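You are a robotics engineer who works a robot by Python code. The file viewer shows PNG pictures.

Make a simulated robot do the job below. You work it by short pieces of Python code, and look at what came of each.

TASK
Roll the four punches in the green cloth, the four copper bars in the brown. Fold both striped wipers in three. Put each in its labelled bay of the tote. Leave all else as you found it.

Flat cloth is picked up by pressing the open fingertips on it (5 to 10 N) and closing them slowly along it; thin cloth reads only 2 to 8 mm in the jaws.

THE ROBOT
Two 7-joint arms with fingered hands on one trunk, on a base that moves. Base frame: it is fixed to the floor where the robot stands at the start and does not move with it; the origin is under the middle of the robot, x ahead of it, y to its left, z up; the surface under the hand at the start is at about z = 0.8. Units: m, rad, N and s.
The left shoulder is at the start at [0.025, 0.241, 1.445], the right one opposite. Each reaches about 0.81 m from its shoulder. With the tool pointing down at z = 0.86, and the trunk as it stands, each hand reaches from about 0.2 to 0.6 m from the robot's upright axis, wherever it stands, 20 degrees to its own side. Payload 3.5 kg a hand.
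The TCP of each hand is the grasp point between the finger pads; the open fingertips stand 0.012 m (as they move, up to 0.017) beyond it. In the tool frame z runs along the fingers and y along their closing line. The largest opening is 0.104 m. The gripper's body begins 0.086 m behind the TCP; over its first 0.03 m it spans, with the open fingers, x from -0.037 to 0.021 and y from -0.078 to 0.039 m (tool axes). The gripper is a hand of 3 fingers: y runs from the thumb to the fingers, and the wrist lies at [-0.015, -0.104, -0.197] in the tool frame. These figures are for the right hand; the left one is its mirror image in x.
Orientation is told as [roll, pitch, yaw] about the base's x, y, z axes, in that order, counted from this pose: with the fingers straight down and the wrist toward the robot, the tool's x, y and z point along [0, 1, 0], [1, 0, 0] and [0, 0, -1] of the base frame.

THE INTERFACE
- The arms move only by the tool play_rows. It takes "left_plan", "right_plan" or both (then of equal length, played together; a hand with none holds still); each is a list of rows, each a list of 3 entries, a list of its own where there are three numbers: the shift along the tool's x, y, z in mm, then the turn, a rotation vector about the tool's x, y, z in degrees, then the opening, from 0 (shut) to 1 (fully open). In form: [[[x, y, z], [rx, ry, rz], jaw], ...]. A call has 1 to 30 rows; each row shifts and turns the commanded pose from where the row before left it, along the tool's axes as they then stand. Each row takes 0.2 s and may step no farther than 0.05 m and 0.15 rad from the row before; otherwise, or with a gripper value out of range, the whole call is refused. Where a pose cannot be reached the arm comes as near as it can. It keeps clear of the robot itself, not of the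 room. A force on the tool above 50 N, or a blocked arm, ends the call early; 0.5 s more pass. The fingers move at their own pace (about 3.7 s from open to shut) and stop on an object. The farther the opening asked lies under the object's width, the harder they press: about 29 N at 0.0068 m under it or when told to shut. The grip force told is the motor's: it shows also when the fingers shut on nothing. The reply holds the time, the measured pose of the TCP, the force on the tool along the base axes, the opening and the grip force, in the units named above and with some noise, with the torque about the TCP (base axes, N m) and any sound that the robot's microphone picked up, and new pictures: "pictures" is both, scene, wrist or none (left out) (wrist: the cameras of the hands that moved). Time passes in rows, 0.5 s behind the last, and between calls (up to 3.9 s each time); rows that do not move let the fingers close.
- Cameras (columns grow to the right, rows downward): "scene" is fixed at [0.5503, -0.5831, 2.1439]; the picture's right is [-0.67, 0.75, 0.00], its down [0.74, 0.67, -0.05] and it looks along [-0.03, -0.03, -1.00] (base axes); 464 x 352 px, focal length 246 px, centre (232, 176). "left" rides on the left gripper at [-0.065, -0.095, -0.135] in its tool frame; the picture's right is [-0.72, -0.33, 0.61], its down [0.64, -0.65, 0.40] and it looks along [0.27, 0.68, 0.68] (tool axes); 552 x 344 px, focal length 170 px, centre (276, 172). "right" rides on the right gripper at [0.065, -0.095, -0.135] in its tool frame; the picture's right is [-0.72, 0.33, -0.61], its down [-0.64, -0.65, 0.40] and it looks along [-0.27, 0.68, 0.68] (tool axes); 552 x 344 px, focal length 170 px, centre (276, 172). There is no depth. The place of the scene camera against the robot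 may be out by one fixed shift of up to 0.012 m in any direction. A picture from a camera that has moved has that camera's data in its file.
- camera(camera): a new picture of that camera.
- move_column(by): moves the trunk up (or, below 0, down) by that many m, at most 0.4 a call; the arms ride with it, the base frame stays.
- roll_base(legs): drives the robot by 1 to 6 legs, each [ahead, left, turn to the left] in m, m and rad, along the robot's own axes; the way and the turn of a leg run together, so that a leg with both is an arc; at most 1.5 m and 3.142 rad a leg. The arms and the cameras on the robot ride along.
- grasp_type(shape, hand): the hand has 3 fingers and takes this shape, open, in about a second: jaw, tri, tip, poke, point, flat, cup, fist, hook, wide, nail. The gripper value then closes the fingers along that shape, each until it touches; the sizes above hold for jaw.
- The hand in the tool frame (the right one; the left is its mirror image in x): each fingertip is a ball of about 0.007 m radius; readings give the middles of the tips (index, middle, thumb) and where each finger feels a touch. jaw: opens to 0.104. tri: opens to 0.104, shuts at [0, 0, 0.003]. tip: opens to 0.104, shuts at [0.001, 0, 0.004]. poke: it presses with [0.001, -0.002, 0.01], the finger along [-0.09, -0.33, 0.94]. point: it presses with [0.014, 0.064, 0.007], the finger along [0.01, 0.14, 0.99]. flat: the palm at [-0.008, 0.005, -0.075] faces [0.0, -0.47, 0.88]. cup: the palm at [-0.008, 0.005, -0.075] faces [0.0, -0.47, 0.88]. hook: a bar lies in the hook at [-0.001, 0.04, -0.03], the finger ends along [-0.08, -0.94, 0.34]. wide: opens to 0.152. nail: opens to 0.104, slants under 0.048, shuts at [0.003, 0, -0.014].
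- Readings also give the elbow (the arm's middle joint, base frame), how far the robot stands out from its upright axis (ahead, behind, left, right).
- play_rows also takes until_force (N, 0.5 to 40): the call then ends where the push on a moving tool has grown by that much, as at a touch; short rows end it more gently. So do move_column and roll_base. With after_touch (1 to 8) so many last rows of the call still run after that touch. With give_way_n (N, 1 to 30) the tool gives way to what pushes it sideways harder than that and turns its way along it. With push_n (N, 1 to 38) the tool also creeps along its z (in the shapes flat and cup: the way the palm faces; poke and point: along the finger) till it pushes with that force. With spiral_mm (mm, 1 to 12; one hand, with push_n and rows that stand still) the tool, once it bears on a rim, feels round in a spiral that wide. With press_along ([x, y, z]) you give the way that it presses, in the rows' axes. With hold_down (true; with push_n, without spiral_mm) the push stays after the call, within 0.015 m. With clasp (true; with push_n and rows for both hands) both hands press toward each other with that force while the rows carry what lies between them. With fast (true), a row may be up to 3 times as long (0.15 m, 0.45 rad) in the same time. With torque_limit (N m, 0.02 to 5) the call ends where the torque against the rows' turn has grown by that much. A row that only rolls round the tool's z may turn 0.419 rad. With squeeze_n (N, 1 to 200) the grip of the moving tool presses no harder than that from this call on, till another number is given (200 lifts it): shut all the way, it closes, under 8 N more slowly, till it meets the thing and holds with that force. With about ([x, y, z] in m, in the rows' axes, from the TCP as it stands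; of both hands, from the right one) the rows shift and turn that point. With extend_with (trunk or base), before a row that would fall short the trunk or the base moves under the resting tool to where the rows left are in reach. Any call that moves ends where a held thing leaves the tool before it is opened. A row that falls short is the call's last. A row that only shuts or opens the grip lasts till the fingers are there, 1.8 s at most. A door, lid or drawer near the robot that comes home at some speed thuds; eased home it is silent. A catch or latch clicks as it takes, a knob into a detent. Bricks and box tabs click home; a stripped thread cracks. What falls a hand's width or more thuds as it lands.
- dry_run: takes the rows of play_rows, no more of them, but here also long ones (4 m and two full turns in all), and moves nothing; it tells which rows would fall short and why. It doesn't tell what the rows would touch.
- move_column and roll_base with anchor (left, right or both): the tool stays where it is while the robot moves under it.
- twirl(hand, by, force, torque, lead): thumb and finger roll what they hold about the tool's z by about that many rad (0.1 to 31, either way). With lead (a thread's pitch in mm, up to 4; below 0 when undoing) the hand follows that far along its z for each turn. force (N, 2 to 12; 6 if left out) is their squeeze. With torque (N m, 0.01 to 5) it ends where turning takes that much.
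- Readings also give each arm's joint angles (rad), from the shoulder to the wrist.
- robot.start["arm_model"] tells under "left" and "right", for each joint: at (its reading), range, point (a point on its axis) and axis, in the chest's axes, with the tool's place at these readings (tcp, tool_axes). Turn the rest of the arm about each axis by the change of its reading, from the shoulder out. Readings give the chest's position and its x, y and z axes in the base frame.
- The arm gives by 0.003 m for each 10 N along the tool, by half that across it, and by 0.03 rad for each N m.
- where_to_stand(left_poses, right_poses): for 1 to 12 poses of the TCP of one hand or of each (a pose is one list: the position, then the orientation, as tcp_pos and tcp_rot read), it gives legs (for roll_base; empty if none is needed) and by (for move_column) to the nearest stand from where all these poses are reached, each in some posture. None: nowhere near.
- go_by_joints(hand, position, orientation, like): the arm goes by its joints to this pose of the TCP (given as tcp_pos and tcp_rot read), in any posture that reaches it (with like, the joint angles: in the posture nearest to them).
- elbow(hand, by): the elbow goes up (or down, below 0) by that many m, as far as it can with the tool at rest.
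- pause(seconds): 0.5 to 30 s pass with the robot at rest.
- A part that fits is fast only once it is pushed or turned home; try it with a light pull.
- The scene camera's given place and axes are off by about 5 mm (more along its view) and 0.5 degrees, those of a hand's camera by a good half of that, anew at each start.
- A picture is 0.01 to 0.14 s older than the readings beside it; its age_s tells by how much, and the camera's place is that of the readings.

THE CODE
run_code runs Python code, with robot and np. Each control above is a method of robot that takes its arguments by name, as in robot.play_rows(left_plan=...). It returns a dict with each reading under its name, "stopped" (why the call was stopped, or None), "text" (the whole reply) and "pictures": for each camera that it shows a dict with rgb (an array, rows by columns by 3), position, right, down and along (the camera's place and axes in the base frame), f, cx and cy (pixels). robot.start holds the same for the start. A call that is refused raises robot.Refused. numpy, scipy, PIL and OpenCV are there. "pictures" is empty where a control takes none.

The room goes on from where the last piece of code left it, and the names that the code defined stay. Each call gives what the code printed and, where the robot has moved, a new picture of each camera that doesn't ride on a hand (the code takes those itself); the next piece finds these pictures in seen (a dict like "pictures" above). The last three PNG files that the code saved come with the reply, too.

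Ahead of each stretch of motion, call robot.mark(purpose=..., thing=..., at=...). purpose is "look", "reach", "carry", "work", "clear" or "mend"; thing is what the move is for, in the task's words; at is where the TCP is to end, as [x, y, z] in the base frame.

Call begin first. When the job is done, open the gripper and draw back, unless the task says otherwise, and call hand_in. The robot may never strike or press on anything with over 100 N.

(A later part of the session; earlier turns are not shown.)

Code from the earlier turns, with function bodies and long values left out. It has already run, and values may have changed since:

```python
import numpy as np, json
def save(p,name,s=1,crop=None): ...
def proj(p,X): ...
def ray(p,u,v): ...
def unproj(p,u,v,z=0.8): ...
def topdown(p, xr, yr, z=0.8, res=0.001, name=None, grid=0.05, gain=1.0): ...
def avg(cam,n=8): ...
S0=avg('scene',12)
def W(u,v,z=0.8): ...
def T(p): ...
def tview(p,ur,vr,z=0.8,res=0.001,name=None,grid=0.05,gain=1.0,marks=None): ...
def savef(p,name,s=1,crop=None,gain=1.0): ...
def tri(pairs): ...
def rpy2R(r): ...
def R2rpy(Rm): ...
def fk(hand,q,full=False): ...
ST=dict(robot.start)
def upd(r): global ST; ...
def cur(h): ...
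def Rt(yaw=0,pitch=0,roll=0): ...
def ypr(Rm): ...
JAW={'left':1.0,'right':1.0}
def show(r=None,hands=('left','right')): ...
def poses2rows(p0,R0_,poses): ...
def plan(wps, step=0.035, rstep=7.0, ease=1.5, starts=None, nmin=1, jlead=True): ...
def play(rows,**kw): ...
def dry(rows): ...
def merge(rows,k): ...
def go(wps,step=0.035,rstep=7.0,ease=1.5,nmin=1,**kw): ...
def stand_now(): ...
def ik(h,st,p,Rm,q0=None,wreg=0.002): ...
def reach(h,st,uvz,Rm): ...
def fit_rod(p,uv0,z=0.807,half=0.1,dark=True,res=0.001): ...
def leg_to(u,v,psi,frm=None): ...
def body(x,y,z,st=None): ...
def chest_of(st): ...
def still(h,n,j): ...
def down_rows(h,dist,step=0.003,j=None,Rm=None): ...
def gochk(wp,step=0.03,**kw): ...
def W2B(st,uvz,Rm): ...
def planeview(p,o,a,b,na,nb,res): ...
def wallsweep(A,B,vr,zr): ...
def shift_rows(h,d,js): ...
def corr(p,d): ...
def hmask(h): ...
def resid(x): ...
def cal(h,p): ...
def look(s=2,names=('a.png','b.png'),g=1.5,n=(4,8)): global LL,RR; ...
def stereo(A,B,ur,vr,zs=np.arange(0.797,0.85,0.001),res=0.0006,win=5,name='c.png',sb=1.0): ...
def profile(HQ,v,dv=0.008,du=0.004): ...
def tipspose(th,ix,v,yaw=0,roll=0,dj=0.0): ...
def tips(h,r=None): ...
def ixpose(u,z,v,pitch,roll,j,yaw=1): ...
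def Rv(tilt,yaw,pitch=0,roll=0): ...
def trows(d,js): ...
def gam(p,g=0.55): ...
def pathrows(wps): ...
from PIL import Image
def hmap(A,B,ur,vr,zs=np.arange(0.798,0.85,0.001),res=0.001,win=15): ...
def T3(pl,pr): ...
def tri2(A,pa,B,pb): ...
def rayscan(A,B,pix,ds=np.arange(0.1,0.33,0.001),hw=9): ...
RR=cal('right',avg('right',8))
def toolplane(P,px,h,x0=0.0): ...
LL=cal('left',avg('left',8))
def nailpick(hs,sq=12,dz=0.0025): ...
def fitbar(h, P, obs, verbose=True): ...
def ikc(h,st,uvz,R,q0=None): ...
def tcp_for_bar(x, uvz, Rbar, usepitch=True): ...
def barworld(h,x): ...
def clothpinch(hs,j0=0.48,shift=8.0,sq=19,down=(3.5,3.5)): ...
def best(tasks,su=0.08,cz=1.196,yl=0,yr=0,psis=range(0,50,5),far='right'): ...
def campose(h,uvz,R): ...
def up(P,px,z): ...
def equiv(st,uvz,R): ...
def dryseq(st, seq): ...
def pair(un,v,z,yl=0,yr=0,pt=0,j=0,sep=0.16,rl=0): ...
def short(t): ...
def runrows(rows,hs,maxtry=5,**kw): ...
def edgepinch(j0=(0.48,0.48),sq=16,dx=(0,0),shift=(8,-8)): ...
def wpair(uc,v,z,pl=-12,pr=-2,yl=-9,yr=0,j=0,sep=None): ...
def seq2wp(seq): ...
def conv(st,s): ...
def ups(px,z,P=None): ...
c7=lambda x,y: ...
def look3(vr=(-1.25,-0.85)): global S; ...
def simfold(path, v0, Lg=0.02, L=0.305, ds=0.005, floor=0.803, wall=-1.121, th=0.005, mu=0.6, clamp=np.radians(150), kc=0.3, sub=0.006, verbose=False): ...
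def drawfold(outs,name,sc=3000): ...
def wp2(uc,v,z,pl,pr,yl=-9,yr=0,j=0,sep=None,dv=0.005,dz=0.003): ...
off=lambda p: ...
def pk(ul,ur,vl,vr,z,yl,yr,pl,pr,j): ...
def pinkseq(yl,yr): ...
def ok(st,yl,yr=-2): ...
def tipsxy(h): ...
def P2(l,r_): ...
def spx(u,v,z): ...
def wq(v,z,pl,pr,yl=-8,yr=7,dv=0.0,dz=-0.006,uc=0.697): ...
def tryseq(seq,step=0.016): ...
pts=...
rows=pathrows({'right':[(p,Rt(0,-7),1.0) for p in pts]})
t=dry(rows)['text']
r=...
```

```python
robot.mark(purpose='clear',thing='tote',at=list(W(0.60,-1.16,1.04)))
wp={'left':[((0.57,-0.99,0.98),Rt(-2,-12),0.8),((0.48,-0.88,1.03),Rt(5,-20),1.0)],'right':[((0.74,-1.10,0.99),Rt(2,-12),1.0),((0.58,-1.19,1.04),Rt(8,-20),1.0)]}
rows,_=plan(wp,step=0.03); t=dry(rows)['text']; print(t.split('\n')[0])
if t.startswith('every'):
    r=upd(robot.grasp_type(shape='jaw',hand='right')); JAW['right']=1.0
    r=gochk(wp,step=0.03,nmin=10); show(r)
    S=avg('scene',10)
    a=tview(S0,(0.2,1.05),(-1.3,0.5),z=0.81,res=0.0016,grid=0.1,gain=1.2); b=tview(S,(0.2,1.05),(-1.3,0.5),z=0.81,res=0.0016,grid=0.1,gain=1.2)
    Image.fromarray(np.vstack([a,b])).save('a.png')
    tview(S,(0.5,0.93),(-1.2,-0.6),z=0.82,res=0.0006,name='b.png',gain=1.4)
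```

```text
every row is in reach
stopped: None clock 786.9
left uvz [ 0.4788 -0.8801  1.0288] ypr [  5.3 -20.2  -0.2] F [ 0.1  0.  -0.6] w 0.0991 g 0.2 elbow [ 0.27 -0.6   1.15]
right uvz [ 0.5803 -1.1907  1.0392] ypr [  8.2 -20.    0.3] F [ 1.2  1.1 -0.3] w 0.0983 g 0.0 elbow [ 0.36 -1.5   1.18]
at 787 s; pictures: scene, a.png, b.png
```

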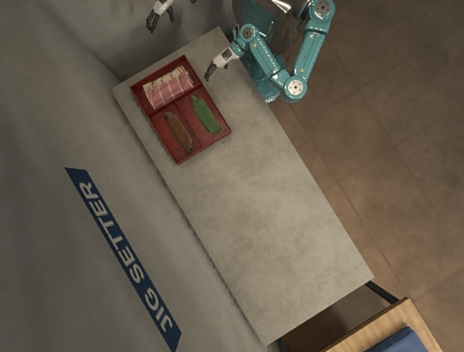

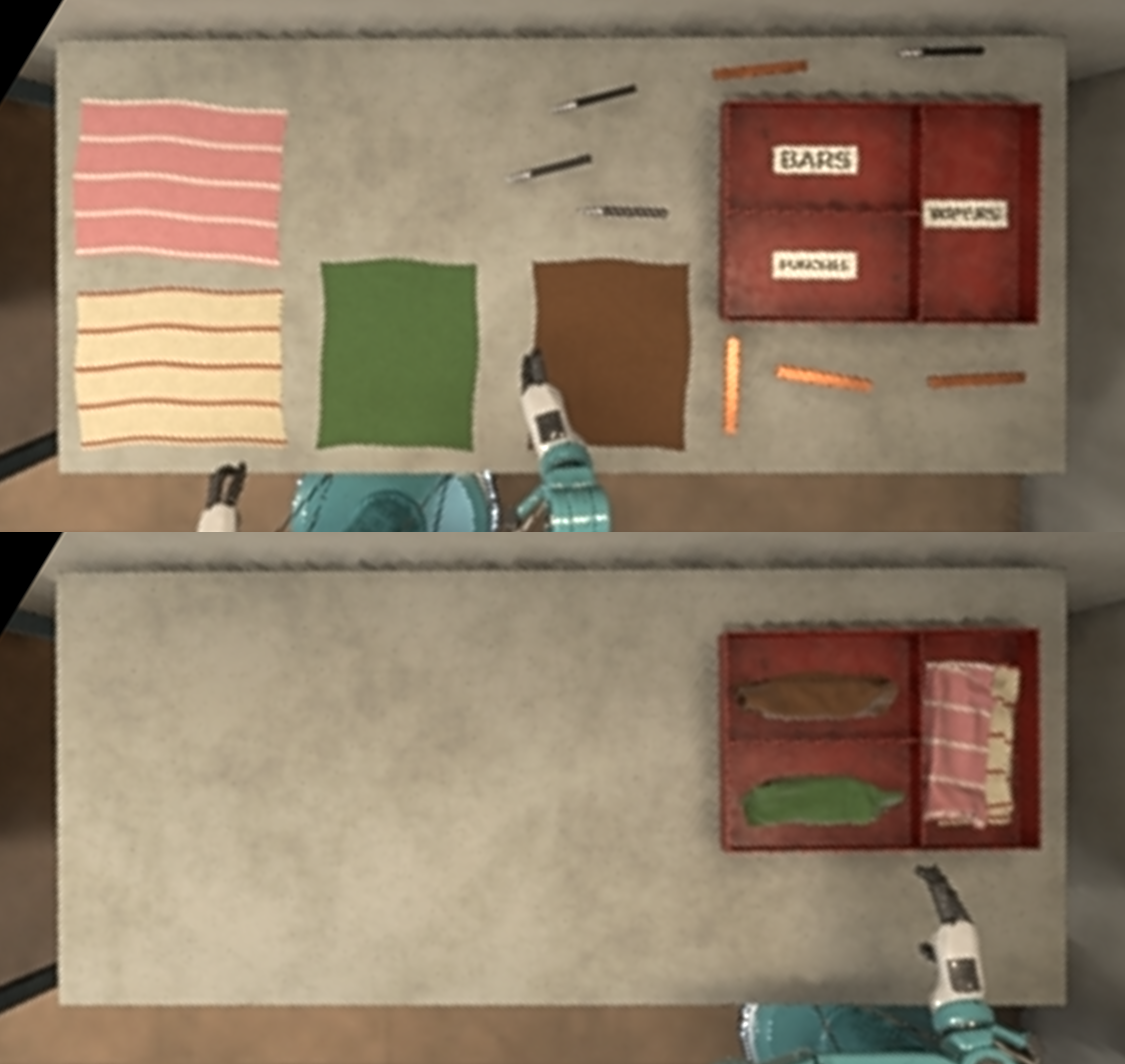

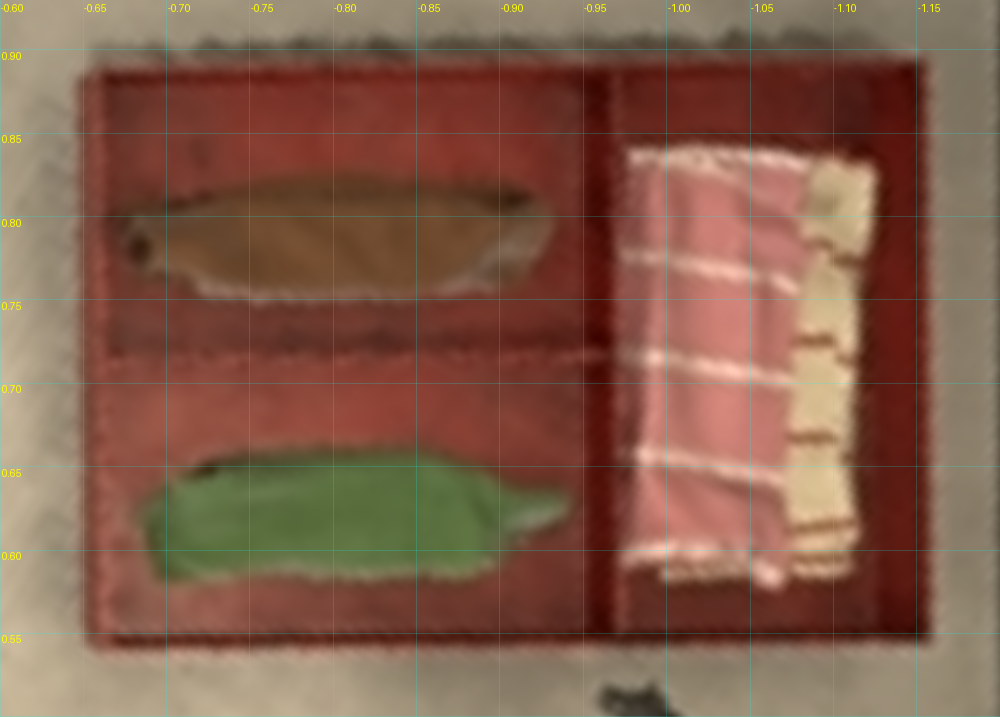

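```python
print(r['text'])
look(g=1.6)
```

```text
clock: 786.9
left_tcp_pos: [0.1988, -0.982, 1.0288]
left_tcp_rot: [-0.003, -0.353, -0.206]
left_contact_force: [0.1, 0.0, -0.6]
left_ft_torque: [0.0, -0.05, -0.01]
left_gripper_width: 0.0991
left_grip_force: 0.2
left_shape: jaw
left_fingertips: [[-0.0062, 0.0575, 0.0026], [0.0112, 0.0592, 0.0031], [-0.0004, -0.0584, 0.0022]]
left_joint angles: [1.536, 0.489, -1.482, 2.328, 0.464, -1.667, 1.508]
left_elbow: [0.082, -0.657, 1.15]
right_tcp_pos: [0.2045, -1.3087, 1.0392]
right_tcp_rot: [0.005, -0.349, -0.155]
right_contact_force: [1.5, 0.7, -0.3]
right_ft_torque: [-0.04, 0.1, -0.04]
right_gripper_width: 0.0983
right_grip_force: 0.0
right_shape: jaw
right_fingertips: [[0.0055, 0.0585, 0.0028], [-0.0113, 0.0593, 0.0037], [0.0003, -0.0593, 0.0017]]
right_joint angles: [1.435, 1.342, -1.307, 2.506, 0.564, -1.375, 1.389]
right_elbow: [-0.1, -1.542, 1.176]
left joints allow a turn about the tool's z of: [4.363, -1.396]
right joints allow a turn about the tool's z of: [1.396, -4.363]
trunk travel left (down, up): [-0.291, 0.463]
robot x, y, heading: [-0.2607, -1.0125, 0.003]
stands out: [0.53, 0.24, 0.42, 0.59]
chest position: [-0.2141, -1.014, 1.1975]
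chest axes: [[0.991, -0.0001, -0.1342], [0.0001, 1.0, 0.0001], [0.1342, -0.0001, 0.991]]
at 787 s; pictures: a.png, b.png
```

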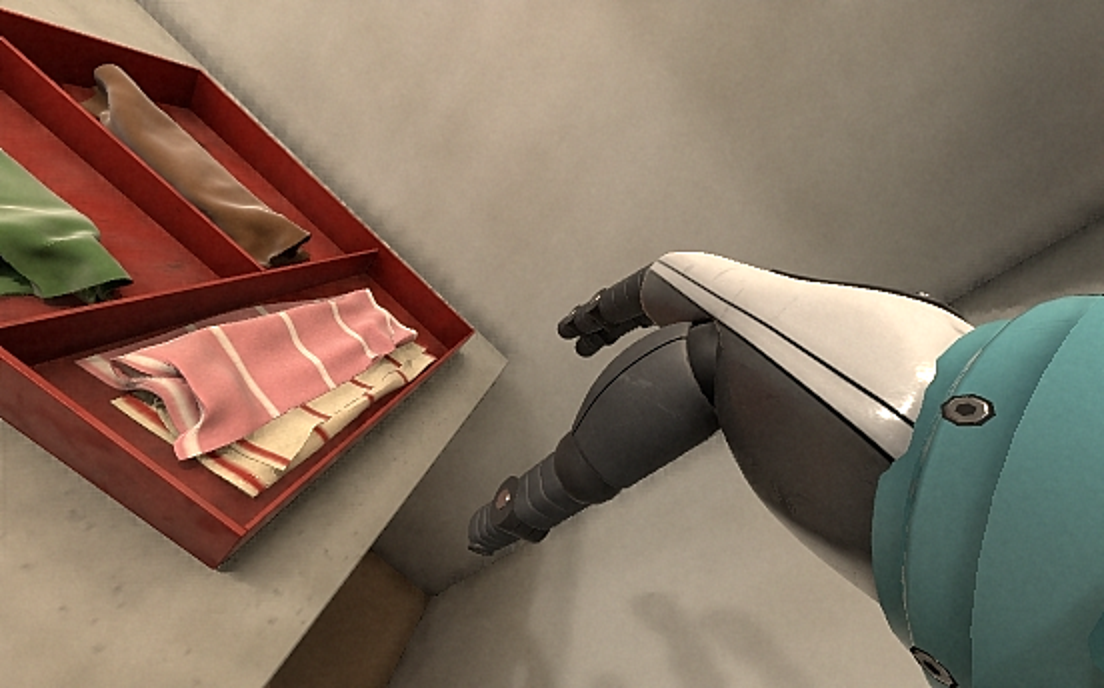

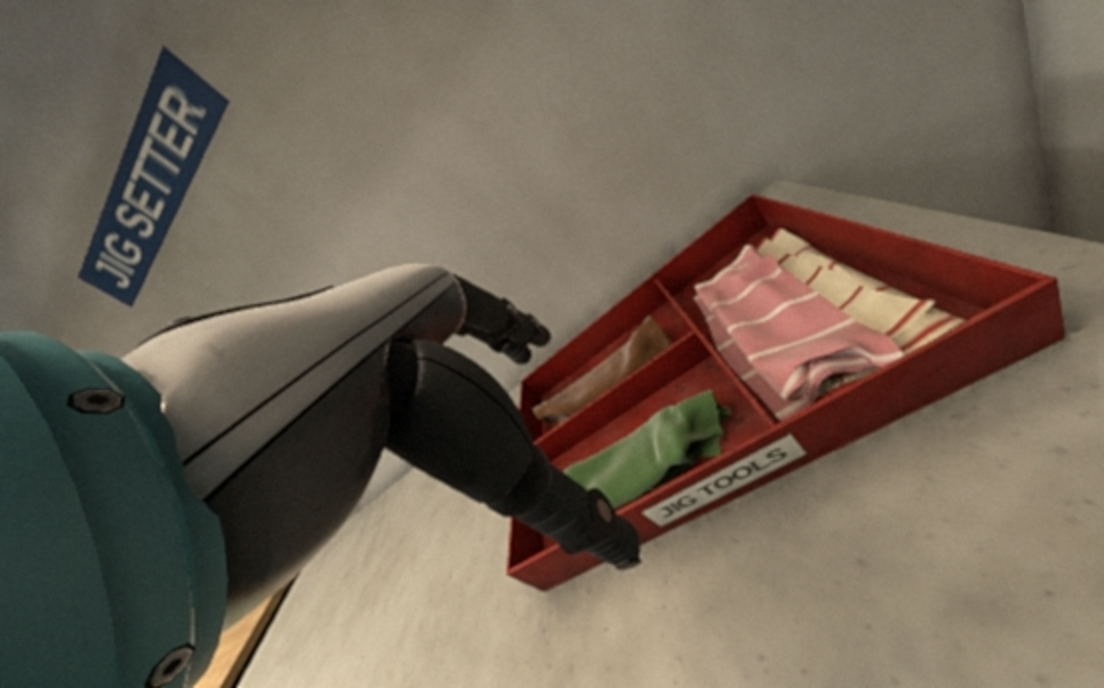

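```python
for px in [(430,596),(412,640),(394,684)]: print(px,np.round(up(RR,px,0.0),3))
print(np.round(T(ST['right_elbow']),3))
```

```text
(430, 596) [ 1.01  -1.559  0.   ]
(412, 640) [ 0.901 -1.57   0.   ]
(394, 684) [ 0.811 -1.579  0.   ]
[ 0.358 -1.503  1.176]
at 787 s; pictures: none, as the robot has not moved
```

```python
robot.mark(purpose='clear',thing='tote',at=list(W(0.585,-1.12,1.05)))
r=gochk({'right':[((0.585,-1.12,1.05),Rt(8,-20),1.0)]},step=0.02); show(r); print(r['stands out'])
S=avg('scene',8); tview(S,(0.5,0.93),(-1.2,-0.6),z=0.82,res=0.0006,name='b.png',gain=1.4)
```

```text
stopped: None clock 788.5
left uvz [ 0.4793 -0.8798  1.0288] ypr [  5.2 -20.1  -0.2] F [-0.5 -0.6 -0.7] w 0.0991 g 0.2 elbow [ 0.27 -0.6   1.15]
right uvz [ 0.5856 -1.1198  1.0506] ypr [  7.8 -20.2  -0.1] F [ 1.1  0.4 -0.6] w 0.0983 g 0.1 elbow [ 0.43 -1.44  1.17]
[0.56, 0.24, 0.42, 0.55]
at 788 s; pictures: scene, b.png
```

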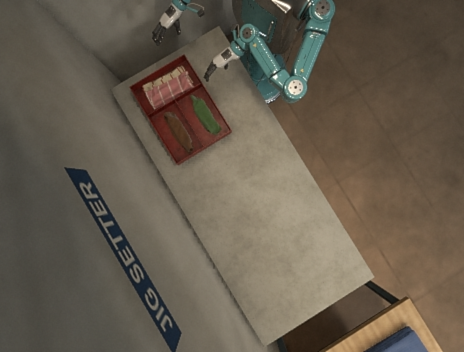

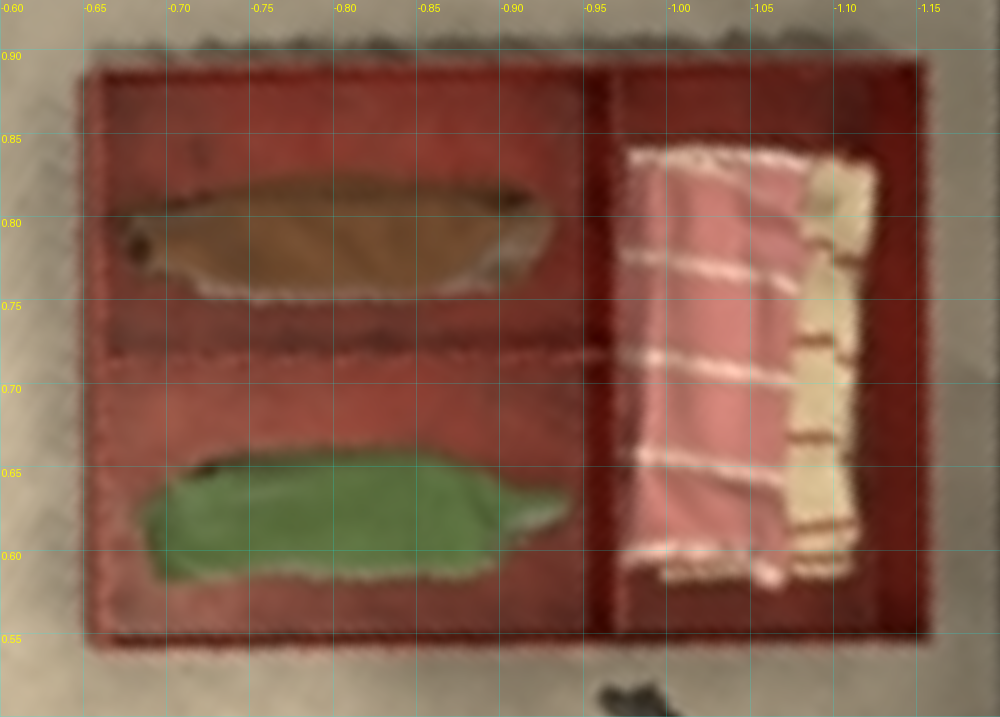

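Request:
hand_in()

```text
Handed in.
```

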